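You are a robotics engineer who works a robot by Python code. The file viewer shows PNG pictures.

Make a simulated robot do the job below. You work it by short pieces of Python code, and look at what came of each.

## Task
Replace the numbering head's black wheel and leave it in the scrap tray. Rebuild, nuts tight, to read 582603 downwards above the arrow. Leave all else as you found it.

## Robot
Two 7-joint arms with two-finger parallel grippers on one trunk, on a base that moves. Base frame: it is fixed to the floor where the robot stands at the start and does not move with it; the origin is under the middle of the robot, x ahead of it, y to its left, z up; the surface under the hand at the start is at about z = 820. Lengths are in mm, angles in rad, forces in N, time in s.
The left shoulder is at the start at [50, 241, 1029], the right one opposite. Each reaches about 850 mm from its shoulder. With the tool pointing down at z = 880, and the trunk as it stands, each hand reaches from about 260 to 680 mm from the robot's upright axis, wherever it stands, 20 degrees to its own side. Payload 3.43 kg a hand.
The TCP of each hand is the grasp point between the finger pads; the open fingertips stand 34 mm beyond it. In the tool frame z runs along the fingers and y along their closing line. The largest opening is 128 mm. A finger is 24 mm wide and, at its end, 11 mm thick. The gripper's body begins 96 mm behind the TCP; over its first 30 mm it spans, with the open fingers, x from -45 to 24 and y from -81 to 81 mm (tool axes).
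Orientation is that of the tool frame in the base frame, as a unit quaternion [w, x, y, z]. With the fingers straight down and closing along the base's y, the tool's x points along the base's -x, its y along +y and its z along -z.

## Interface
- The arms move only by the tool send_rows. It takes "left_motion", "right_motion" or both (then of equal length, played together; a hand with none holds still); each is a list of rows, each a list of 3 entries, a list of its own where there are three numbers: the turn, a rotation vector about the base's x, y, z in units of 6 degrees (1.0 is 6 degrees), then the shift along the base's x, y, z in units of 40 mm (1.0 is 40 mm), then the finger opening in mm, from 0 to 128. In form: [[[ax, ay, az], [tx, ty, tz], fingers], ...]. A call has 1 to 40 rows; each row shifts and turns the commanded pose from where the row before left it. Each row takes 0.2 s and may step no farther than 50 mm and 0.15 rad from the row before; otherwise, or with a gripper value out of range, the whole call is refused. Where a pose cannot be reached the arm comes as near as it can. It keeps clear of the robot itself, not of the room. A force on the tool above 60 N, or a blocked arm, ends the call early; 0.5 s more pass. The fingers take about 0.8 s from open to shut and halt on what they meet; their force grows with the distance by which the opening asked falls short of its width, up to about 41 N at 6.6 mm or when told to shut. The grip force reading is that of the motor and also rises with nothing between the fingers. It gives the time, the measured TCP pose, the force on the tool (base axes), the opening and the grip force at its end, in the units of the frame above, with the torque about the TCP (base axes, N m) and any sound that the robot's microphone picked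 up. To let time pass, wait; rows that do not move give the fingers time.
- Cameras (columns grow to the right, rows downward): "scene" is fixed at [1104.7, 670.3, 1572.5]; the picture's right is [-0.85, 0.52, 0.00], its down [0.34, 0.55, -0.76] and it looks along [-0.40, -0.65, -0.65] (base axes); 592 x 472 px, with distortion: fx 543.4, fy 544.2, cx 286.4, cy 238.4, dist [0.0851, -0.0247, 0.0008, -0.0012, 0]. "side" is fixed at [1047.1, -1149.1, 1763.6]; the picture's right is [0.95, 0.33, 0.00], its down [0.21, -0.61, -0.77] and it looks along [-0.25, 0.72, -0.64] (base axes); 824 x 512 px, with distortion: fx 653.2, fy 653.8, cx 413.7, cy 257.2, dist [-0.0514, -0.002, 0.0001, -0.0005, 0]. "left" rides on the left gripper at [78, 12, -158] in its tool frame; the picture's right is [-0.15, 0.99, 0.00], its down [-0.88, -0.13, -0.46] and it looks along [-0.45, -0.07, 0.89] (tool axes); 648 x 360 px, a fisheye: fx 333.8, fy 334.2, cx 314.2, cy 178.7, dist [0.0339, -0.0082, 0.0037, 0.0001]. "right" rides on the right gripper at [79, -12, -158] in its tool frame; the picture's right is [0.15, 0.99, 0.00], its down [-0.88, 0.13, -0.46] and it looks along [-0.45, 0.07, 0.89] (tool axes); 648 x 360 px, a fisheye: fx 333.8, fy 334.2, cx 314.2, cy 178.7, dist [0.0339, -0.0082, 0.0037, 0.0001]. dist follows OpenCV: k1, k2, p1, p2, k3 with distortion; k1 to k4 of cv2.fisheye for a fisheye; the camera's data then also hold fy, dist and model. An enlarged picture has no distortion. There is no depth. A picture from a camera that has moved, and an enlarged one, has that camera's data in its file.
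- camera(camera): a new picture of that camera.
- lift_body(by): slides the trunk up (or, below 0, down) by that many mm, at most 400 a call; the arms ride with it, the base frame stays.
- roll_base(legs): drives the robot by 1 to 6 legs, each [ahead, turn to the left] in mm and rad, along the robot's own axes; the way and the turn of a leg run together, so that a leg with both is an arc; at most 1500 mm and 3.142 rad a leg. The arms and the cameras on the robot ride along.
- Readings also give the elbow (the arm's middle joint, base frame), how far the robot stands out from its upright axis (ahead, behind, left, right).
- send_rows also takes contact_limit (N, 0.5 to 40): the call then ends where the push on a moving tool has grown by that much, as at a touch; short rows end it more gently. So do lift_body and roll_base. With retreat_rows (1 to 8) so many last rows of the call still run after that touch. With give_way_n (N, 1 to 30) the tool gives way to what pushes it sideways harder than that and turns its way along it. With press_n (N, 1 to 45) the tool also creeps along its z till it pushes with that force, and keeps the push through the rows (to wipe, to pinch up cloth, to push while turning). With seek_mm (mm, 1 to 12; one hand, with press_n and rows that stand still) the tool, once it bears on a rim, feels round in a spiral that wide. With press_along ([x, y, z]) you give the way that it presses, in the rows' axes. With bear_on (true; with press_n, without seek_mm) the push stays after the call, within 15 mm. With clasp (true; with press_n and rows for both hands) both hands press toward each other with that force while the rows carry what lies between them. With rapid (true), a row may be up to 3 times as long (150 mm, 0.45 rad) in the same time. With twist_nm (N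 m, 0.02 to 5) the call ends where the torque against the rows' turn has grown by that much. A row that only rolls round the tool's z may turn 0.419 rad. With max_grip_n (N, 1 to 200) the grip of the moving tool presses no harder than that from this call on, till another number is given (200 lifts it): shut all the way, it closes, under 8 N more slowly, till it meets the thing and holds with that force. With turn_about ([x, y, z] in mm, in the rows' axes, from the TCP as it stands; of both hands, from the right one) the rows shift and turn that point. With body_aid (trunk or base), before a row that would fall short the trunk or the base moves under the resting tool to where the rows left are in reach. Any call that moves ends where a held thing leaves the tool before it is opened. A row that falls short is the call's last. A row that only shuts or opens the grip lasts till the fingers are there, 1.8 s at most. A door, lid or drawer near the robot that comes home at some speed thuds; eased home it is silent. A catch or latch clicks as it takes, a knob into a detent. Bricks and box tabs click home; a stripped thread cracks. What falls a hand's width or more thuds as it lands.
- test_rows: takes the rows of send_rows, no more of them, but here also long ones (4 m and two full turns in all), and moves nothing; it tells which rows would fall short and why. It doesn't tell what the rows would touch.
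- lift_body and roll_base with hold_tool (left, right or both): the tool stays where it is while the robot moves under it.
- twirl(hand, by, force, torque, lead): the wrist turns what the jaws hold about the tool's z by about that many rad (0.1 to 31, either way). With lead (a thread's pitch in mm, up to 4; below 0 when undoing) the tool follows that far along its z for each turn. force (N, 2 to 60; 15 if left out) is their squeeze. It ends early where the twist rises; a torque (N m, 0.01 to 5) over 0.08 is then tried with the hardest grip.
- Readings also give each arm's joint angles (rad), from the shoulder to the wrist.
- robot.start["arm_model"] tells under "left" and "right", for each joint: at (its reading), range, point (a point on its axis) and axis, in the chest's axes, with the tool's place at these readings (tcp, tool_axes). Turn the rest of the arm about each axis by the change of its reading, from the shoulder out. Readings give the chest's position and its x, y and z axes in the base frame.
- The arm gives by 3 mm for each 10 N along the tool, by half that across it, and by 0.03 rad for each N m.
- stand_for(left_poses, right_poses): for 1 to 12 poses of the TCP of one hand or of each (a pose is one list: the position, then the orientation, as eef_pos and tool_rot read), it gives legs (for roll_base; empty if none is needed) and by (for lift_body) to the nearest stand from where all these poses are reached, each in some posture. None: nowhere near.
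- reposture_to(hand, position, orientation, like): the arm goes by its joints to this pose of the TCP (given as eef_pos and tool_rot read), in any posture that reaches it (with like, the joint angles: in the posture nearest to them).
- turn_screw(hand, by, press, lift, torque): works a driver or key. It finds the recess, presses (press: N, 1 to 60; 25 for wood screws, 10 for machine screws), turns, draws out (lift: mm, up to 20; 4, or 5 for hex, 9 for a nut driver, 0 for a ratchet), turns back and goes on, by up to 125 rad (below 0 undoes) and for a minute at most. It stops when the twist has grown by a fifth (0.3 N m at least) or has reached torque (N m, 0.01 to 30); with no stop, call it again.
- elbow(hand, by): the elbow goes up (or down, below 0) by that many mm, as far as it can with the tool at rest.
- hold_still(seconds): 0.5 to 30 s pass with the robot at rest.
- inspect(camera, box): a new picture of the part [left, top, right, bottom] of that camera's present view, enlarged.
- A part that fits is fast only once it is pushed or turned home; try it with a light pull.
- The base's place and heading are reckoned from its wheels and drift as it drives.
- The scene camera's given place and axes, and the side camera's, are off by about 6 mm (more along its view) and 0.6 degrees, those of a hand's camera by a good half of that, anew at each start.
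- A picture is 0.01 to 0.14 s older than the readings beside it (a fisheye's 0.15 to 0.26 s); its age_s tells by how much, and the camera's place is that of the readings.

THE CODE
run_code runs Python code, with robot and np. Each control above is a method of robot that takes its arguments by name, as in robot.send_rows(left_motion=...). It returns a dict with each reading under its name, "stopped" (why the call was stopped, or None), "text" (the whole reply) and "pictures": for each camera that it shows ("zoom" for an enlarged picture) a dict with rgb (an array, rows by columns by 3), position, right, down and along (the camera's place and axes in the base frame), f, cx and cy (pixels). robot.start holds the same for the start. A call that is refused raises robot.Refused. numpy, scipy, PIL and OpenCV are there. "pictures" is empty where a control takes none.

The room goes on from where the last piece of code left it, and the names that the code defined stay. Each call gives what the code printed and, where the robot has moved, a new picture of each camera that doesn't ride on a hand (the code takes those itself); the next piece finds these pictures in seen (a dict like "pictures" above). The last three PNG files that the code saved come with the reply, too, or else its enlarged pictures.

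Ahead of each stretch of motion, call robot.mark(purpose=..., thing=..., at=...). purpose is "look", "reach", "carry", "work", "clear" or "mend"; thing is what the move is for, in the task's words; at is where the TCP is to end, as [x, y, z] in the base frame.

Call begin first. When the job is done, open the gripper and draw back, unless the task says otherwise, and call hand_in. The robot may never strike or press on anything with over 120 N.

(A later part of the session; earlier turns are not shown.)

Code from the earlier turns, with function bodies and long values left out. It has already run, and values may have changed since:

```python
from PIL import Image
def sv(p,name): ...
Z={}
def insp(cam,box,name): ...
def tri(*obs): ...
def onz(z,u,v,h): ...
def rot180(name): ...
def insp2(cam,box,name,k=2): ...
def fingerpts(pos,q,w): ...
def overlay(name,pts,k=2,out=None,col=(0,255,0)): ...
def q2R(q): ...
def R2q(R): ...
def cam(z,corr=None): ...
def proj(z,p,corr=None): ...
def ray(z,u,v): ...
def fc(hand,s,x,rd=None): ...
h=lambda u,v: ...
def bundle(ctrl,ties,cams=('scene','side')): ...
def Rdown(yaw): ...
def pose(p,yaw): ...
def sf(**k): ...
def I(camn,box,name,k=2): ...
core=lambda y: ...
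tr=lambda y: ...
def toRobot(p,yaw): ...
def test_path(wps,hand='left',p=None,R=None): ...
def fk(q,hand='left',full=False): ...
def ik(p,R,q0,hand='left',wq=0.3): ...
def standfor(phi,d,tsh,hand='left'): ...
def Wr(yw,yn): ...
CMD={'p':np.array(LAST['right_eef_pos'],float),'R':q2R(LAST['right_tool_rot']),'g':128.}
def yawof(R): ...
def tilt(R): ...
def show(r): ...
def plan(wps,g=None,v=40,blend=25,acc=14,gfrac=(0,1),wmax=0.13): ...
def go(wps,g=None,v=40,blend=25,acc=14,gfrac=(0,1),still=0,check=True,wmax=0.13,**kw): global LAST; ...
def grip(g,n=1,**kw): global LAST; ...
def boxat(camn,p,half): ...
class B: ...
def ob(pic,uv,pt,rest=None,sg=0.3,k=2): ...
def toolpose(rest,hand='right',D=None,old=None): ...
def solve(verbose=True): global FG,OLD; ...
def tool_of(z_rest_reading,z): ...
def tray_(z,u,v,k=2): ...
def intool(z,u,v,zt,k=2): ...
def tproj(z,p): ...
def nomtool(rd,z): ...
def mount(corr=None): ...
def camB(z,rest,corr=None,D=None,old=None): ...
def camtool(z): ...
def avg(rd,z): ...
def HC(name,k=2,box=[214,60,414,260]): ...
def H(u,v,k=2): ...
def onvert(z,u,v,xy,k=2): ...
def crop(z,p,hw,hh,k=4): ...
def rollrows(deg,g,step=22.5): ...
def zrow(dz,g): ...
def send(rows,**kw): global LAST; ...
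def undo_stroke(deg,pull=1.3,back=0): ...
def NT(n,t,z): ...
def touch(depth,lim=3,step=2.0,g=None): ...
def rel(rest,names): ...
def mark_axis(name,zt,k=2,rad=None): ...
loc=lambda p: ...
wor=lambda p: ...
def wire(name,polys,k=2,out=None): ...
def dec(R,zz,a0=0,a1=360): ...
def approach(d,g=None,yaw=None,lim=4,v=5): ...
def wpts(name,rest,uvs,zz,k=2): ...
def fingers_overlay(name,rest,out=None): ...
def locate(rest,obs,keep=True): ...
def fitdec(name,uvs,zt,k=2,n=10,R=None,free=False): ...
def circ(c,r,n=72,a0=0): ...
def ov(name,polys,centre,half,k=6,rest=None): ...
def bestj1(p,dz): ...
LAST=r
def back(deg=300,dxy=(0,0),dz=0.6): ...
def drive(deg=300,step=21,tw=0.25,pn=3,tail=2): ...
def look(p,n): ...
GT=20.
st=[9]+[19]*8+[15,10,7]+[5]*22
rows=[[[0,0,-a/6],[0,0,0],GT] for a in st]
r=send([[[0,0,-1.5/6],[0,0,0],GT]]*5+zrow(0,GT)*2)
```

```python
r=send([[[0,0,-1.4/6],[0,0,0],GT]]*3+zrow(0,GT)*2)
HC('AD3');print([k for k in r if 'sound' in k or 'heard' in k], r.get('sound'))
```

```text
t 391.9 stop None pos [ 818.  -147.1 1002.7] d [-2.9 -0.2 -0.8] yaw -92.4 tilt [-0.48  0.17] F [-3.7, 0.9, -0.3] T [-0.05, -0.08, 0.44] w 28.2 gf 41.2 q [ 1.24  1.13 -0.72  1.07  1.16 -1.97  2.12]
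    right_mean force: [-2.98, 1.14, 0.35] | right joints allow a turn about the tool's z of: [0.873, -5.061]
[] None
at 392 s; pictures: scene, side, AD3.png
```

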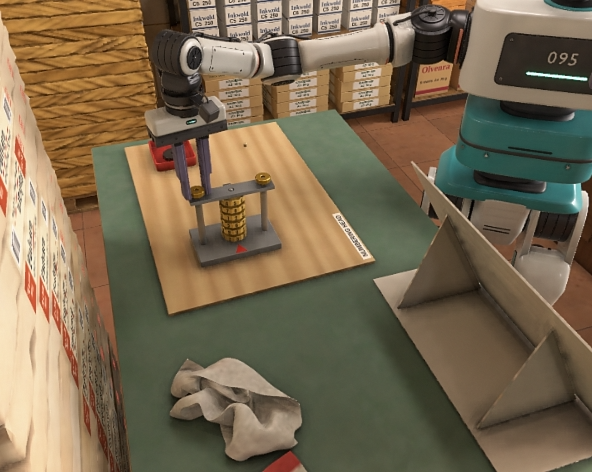

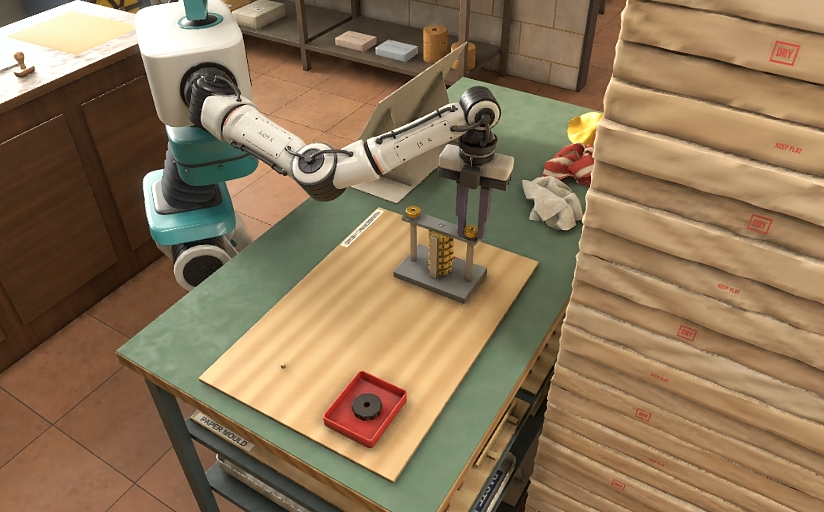

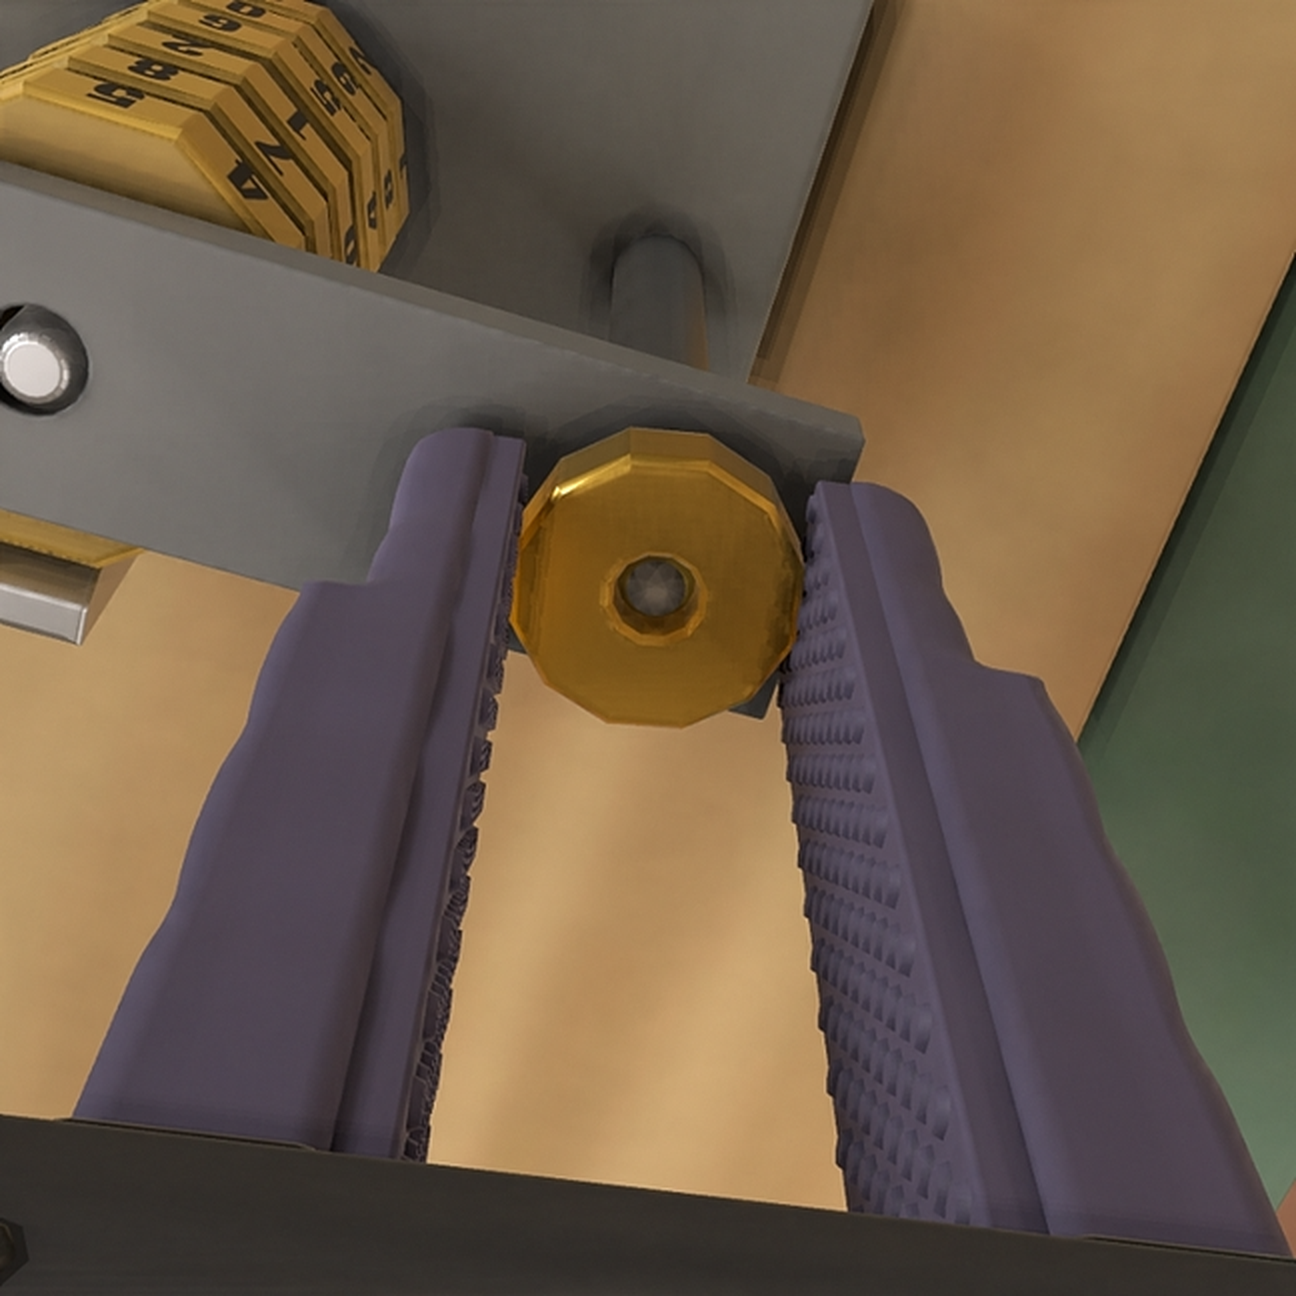

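```python
robot.mark(purpose='clear',thing='numbering head',at=[620,-250,1110])
r=send(zrow(0,46)*2)
p0=CMD['p'].copy()
r=go([((p0[0],p0[1],1065),yawof(CMD['R'])),((620,-250,1110),-40)],g=80,gfrac=(0.3,1),still=2,blend=30,v=36)
I('scene',boxat('scene',[753,-134,910],58),'F1');I('side',boxat('side',[753,-134,910],50),'F2');I('side',boxat('side',[700,-470,850],90),'F3')
```

```text
t 392.9 stop None pos [ 817.6 -145.5 1002.7] d [-3.3  1.4 -0.8] yaw -93.5 tilt [-0.66 -0.3 ] F [0.1, 0.7, -0.4] T [0.01, -0.02, 0.0] w 46.2 gf 0.1 q [ 1.23  1.13 -0.72  1.08  1.15 -1.97  2.14]
    right_mean force: [-0.86, 0.36, -0.57] | right joints allow a turn about the tool's z of: [0.873, -5.061]
Traceback (most recent call last):
  File "code114", line 4, in <module>
    r=go([((p0[0],p0[1],1065),yawof(CMD['R'])),((620,-250,1110),-40)],g=80,gfrac=(0.3,1),still=2,blend=30,v=36)
  File "code19", line 45, in go
    if 'every row' not in t: raise RuntimeError(t)
                             ^^^^^^^^^^^^^^^^^^^^^
RuntimeError: right hand would fall short: row 7, 8, 9, 10, 11 (row 7: joint 1, 6 at its end (1 is at the shoulder); short by 23.0 mm and 0.087 rad; another posture of the arm reaches the last pose; with body_aid the robot looks for a place from which the rows are in reach)
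at 393 s; pictures: scene, side
```

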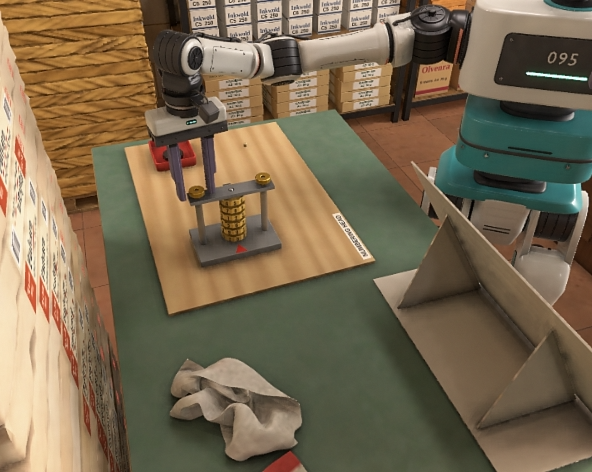

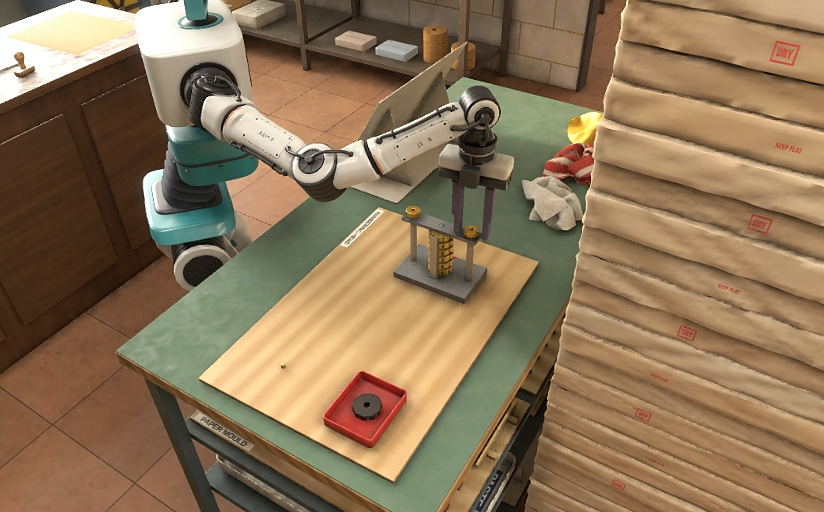

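```python
y0=yawof(CMD['R'])
for wp in ([((p0[0],p0[1],1050),y0),((700,-300,1060),-70)],[((p0[0],p0[1],1050),y0),((690,-320,1075),-80)],[((p0[0],p0[1],1050),y0),((660,-330,1050),-80)],[((p0[0],p0[1],1050),y0),((720,-290,1090),-80)]):
    rows,*_=plan(wp,g=80,gfrac=(0.3,1),blend=25,v=36)
    print(wp[-1],len(rows),robot.test_rows(right_motion=rows)['text'][:200])
```

```text
((700, -300, 1060), -70) 9 every row is in reach
((690, -320, 1075), -80) 10 every row is in reach
((660, -330, 1050), -80) 10 every row is in reach
((720, -290, 1090), -80) 9 right hand would fall short: row 7, 8, 9 (row 7: joint 1, 3, 6 at its end (1 is at the shoulder); short by 19.0 mm and 0.035 rad; another posture of the arm reaches the last pose; with body_aid the ro
at 393 s; pictures: scene, side
```

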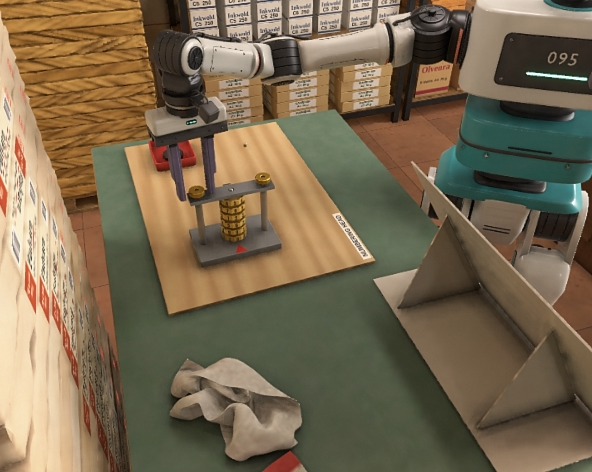

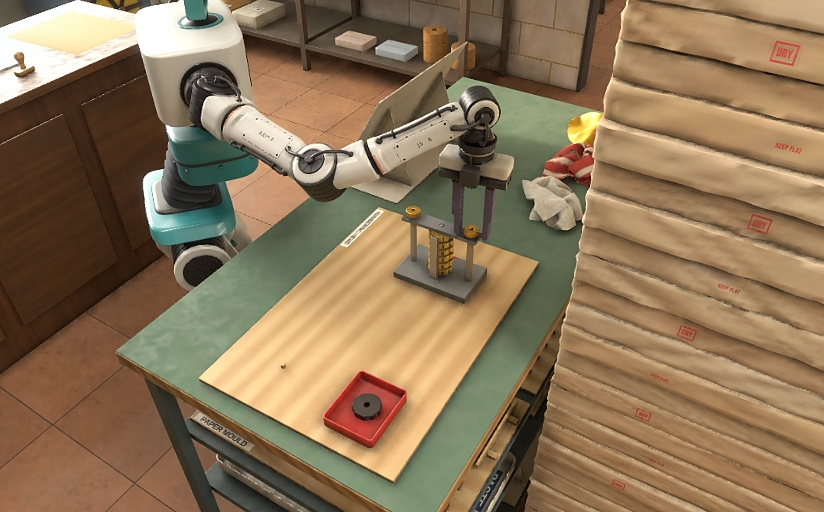

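```python
robot.mark(purpose='clear',thing='numbering head',at=[658,-330,1052])
r=go([((p0[0],p0[1],1050),y0),((660,-330,1052),-80)],g=80,gfrac=(0.3,1),still=2,blend=22,v=36)
I('scene',boxat('scene',[753,-134,910],58),'F1');I('side',boxat('side',[753,-134,910],50),'F2');I('side',boxat('side',[700,-470,850],90),'F3')
```

```text
t 395.5 stop None pos [ 658.4 -330.9 1050.2] d [-1.6 -0.9 -1.8] yaw -79.7 tilt [-0.29 -0.35] F [-0.2, 0.0, -0.4] T [-0.02, 0.0, -0.01] w 80.4 gf 0.1 q [ 1.31  2.   -1.03  1.68  1.71 -1.85  1.84]
    right_mean force: [-0.16, 0.21, 0.14] | right joints allow a turn about the tool's z of: [1.222, -4.712]
at 396 s; pictures: scene, side, F1.png, F2.png, F3.png
```

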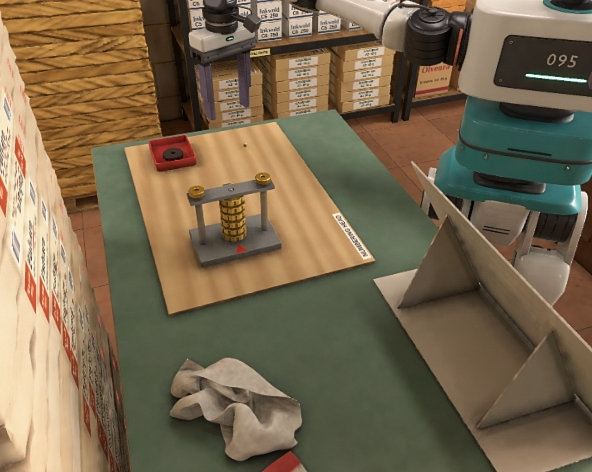

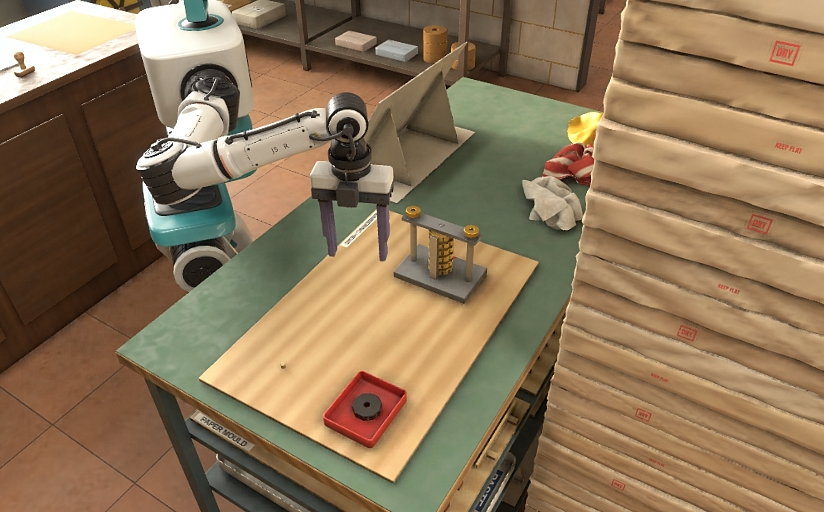

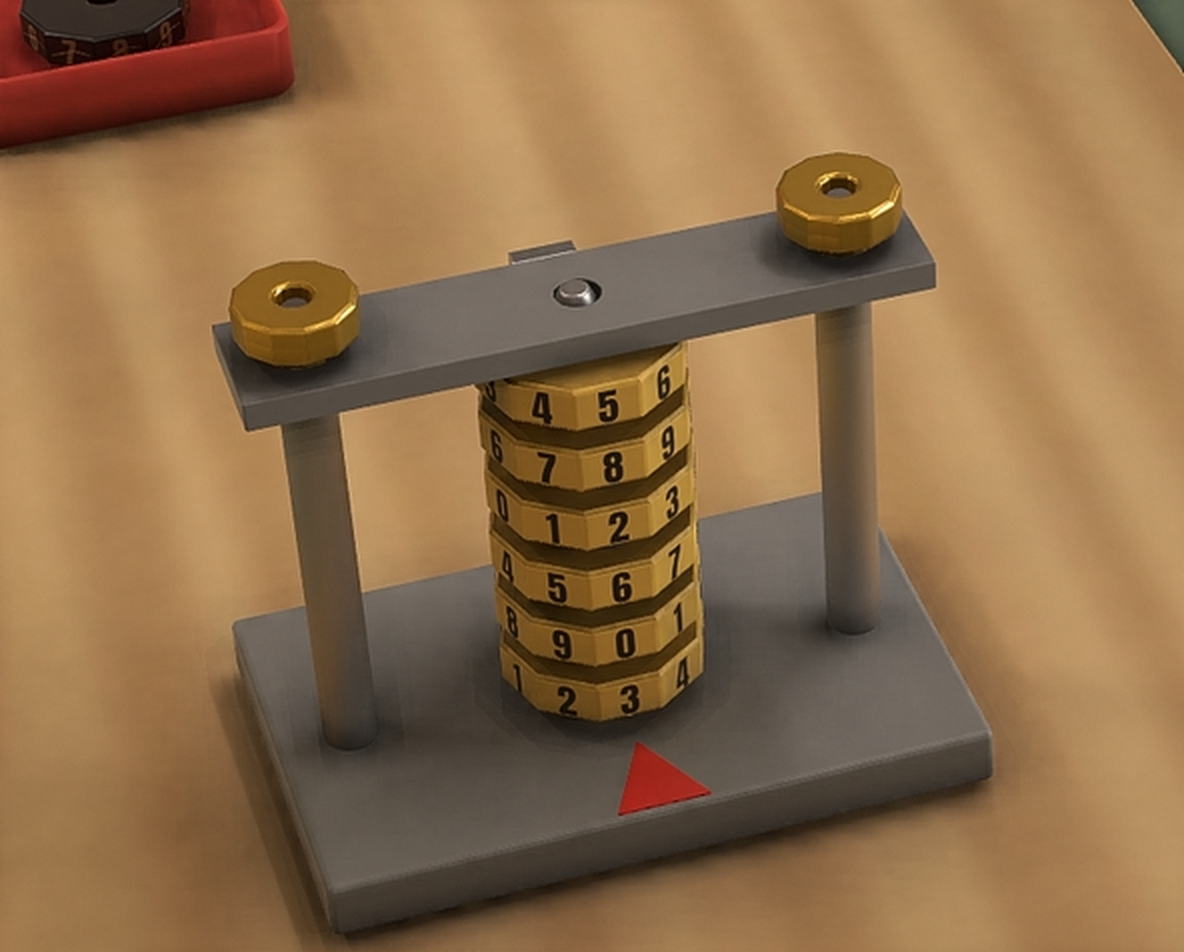

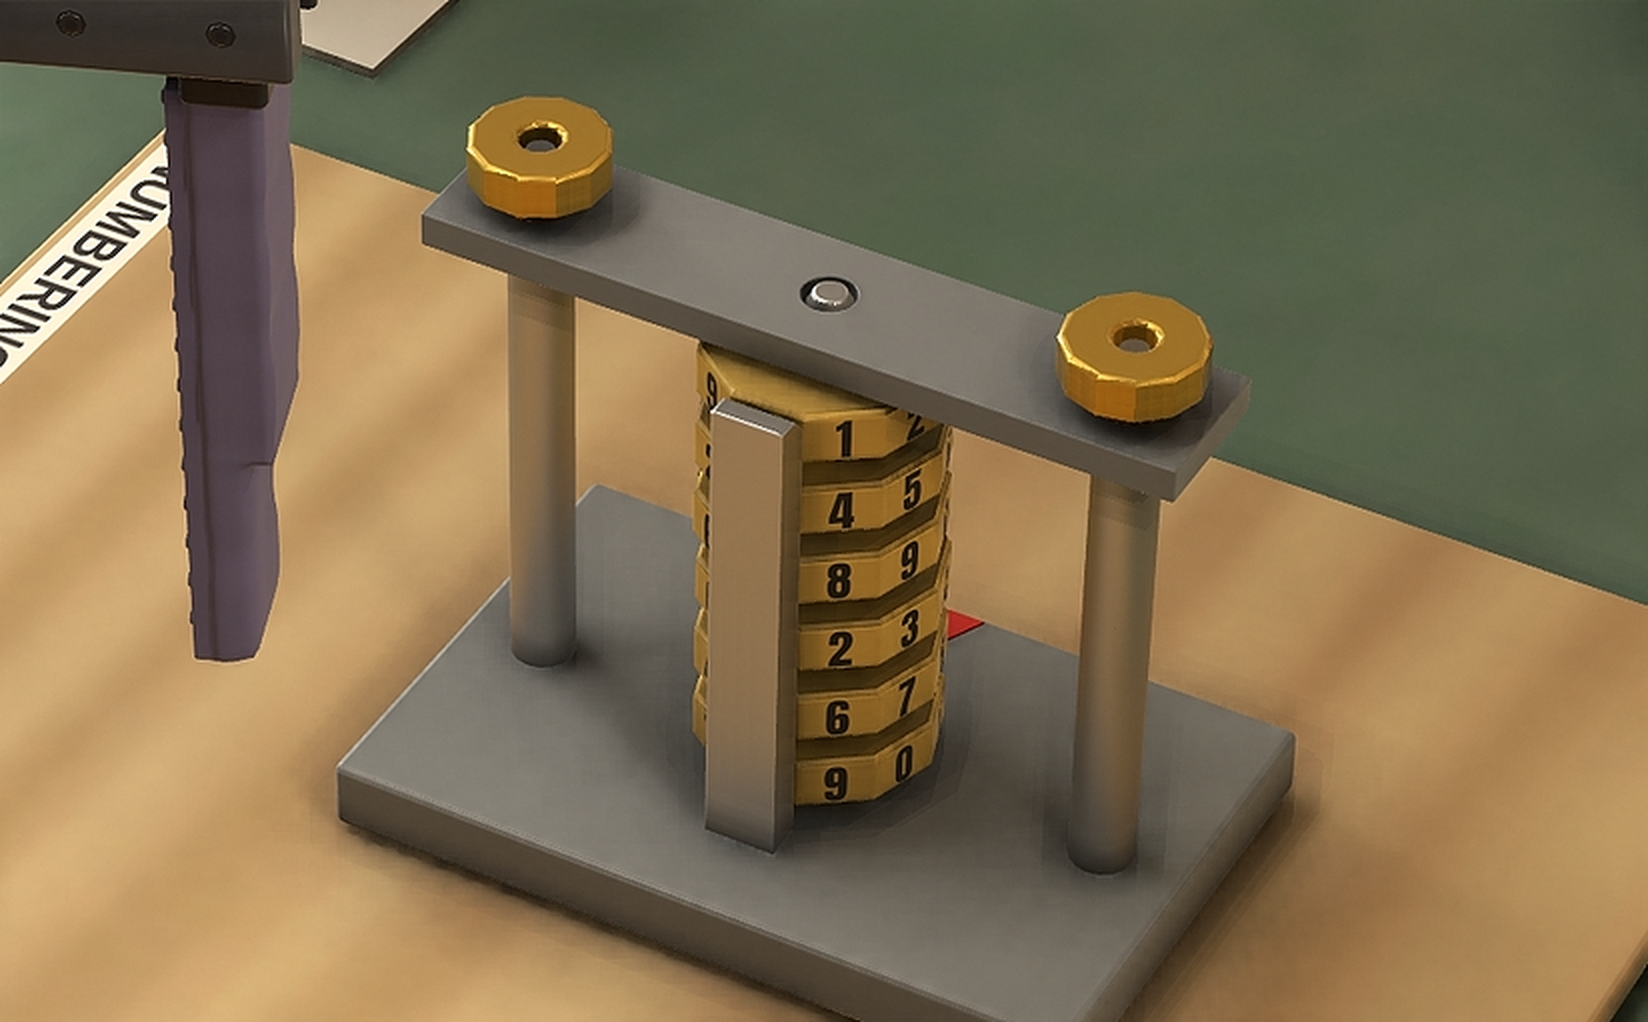

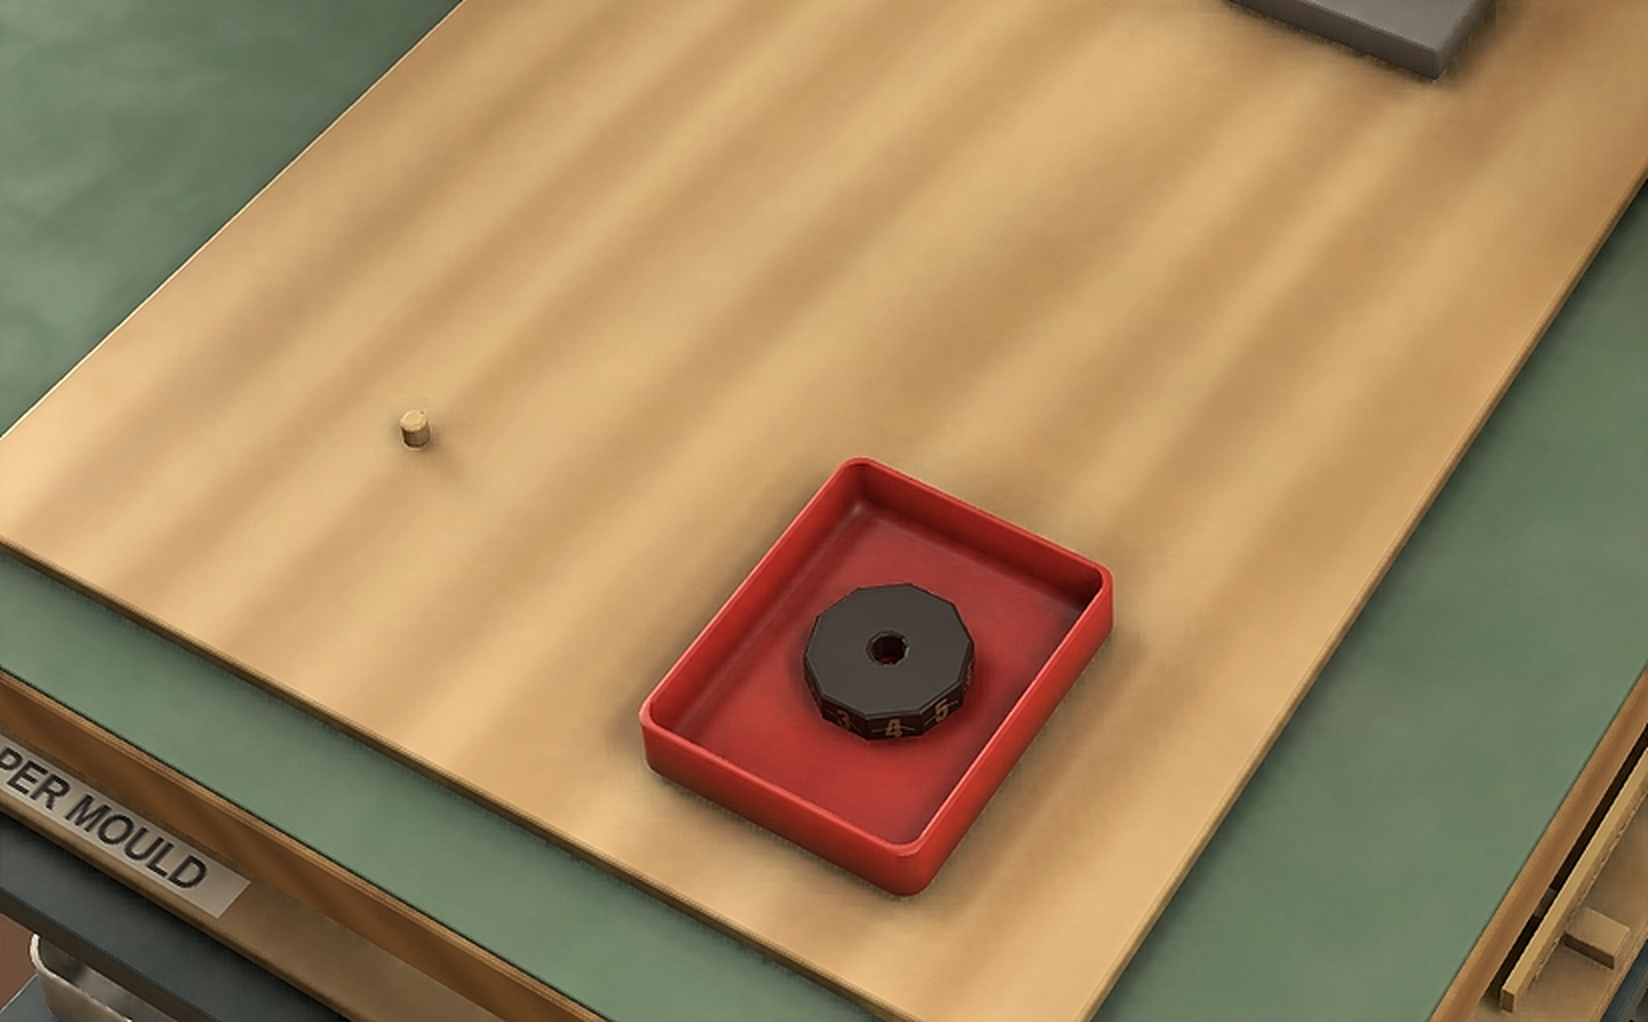

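```python
for c in ('scene','side'):
    a=robot.start['pictures'][c]['rgb'].astype(float);b=seen[c]['rgb'].astype(float)
    d=np.clip(np.abs(a-b*a.mean()/b.mean()).max(2)*3,0,255)
    im=np.concatenate([a,b,np.stack([d]*3,2)],1 if c=='scene' else 0).astype(np.uint8);Image.fromarray(im).save('diff_'+c+'.png')
```

```text
at 396 s; pictures: diff_scene.png, diff_side.png
```

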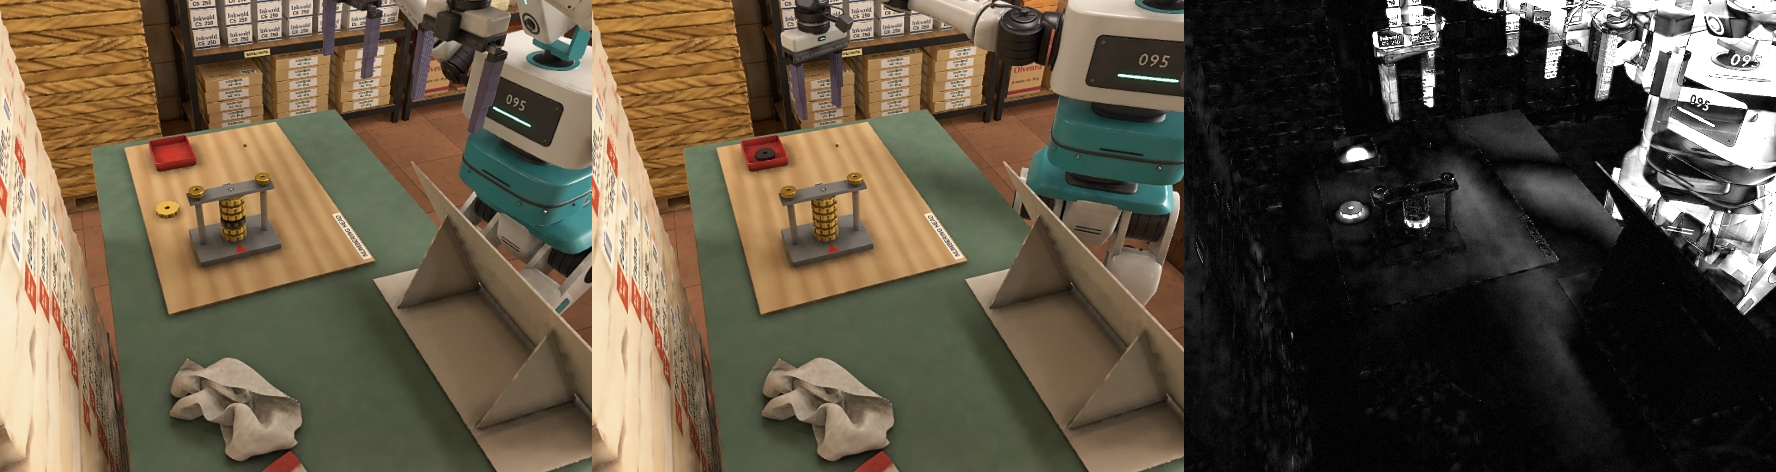

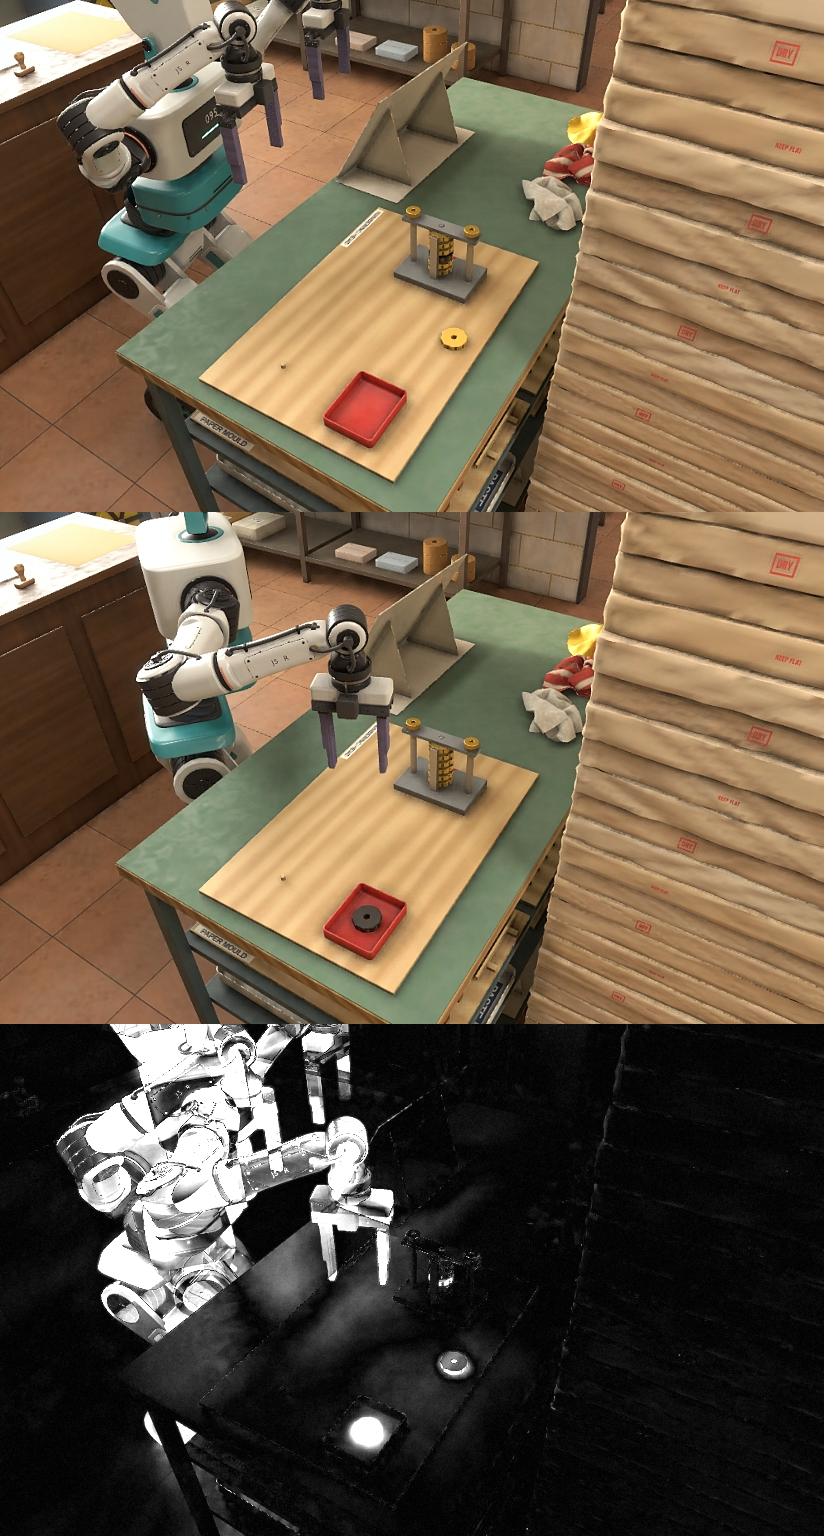

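Request:
hand_in()

```text
Handed in.
```

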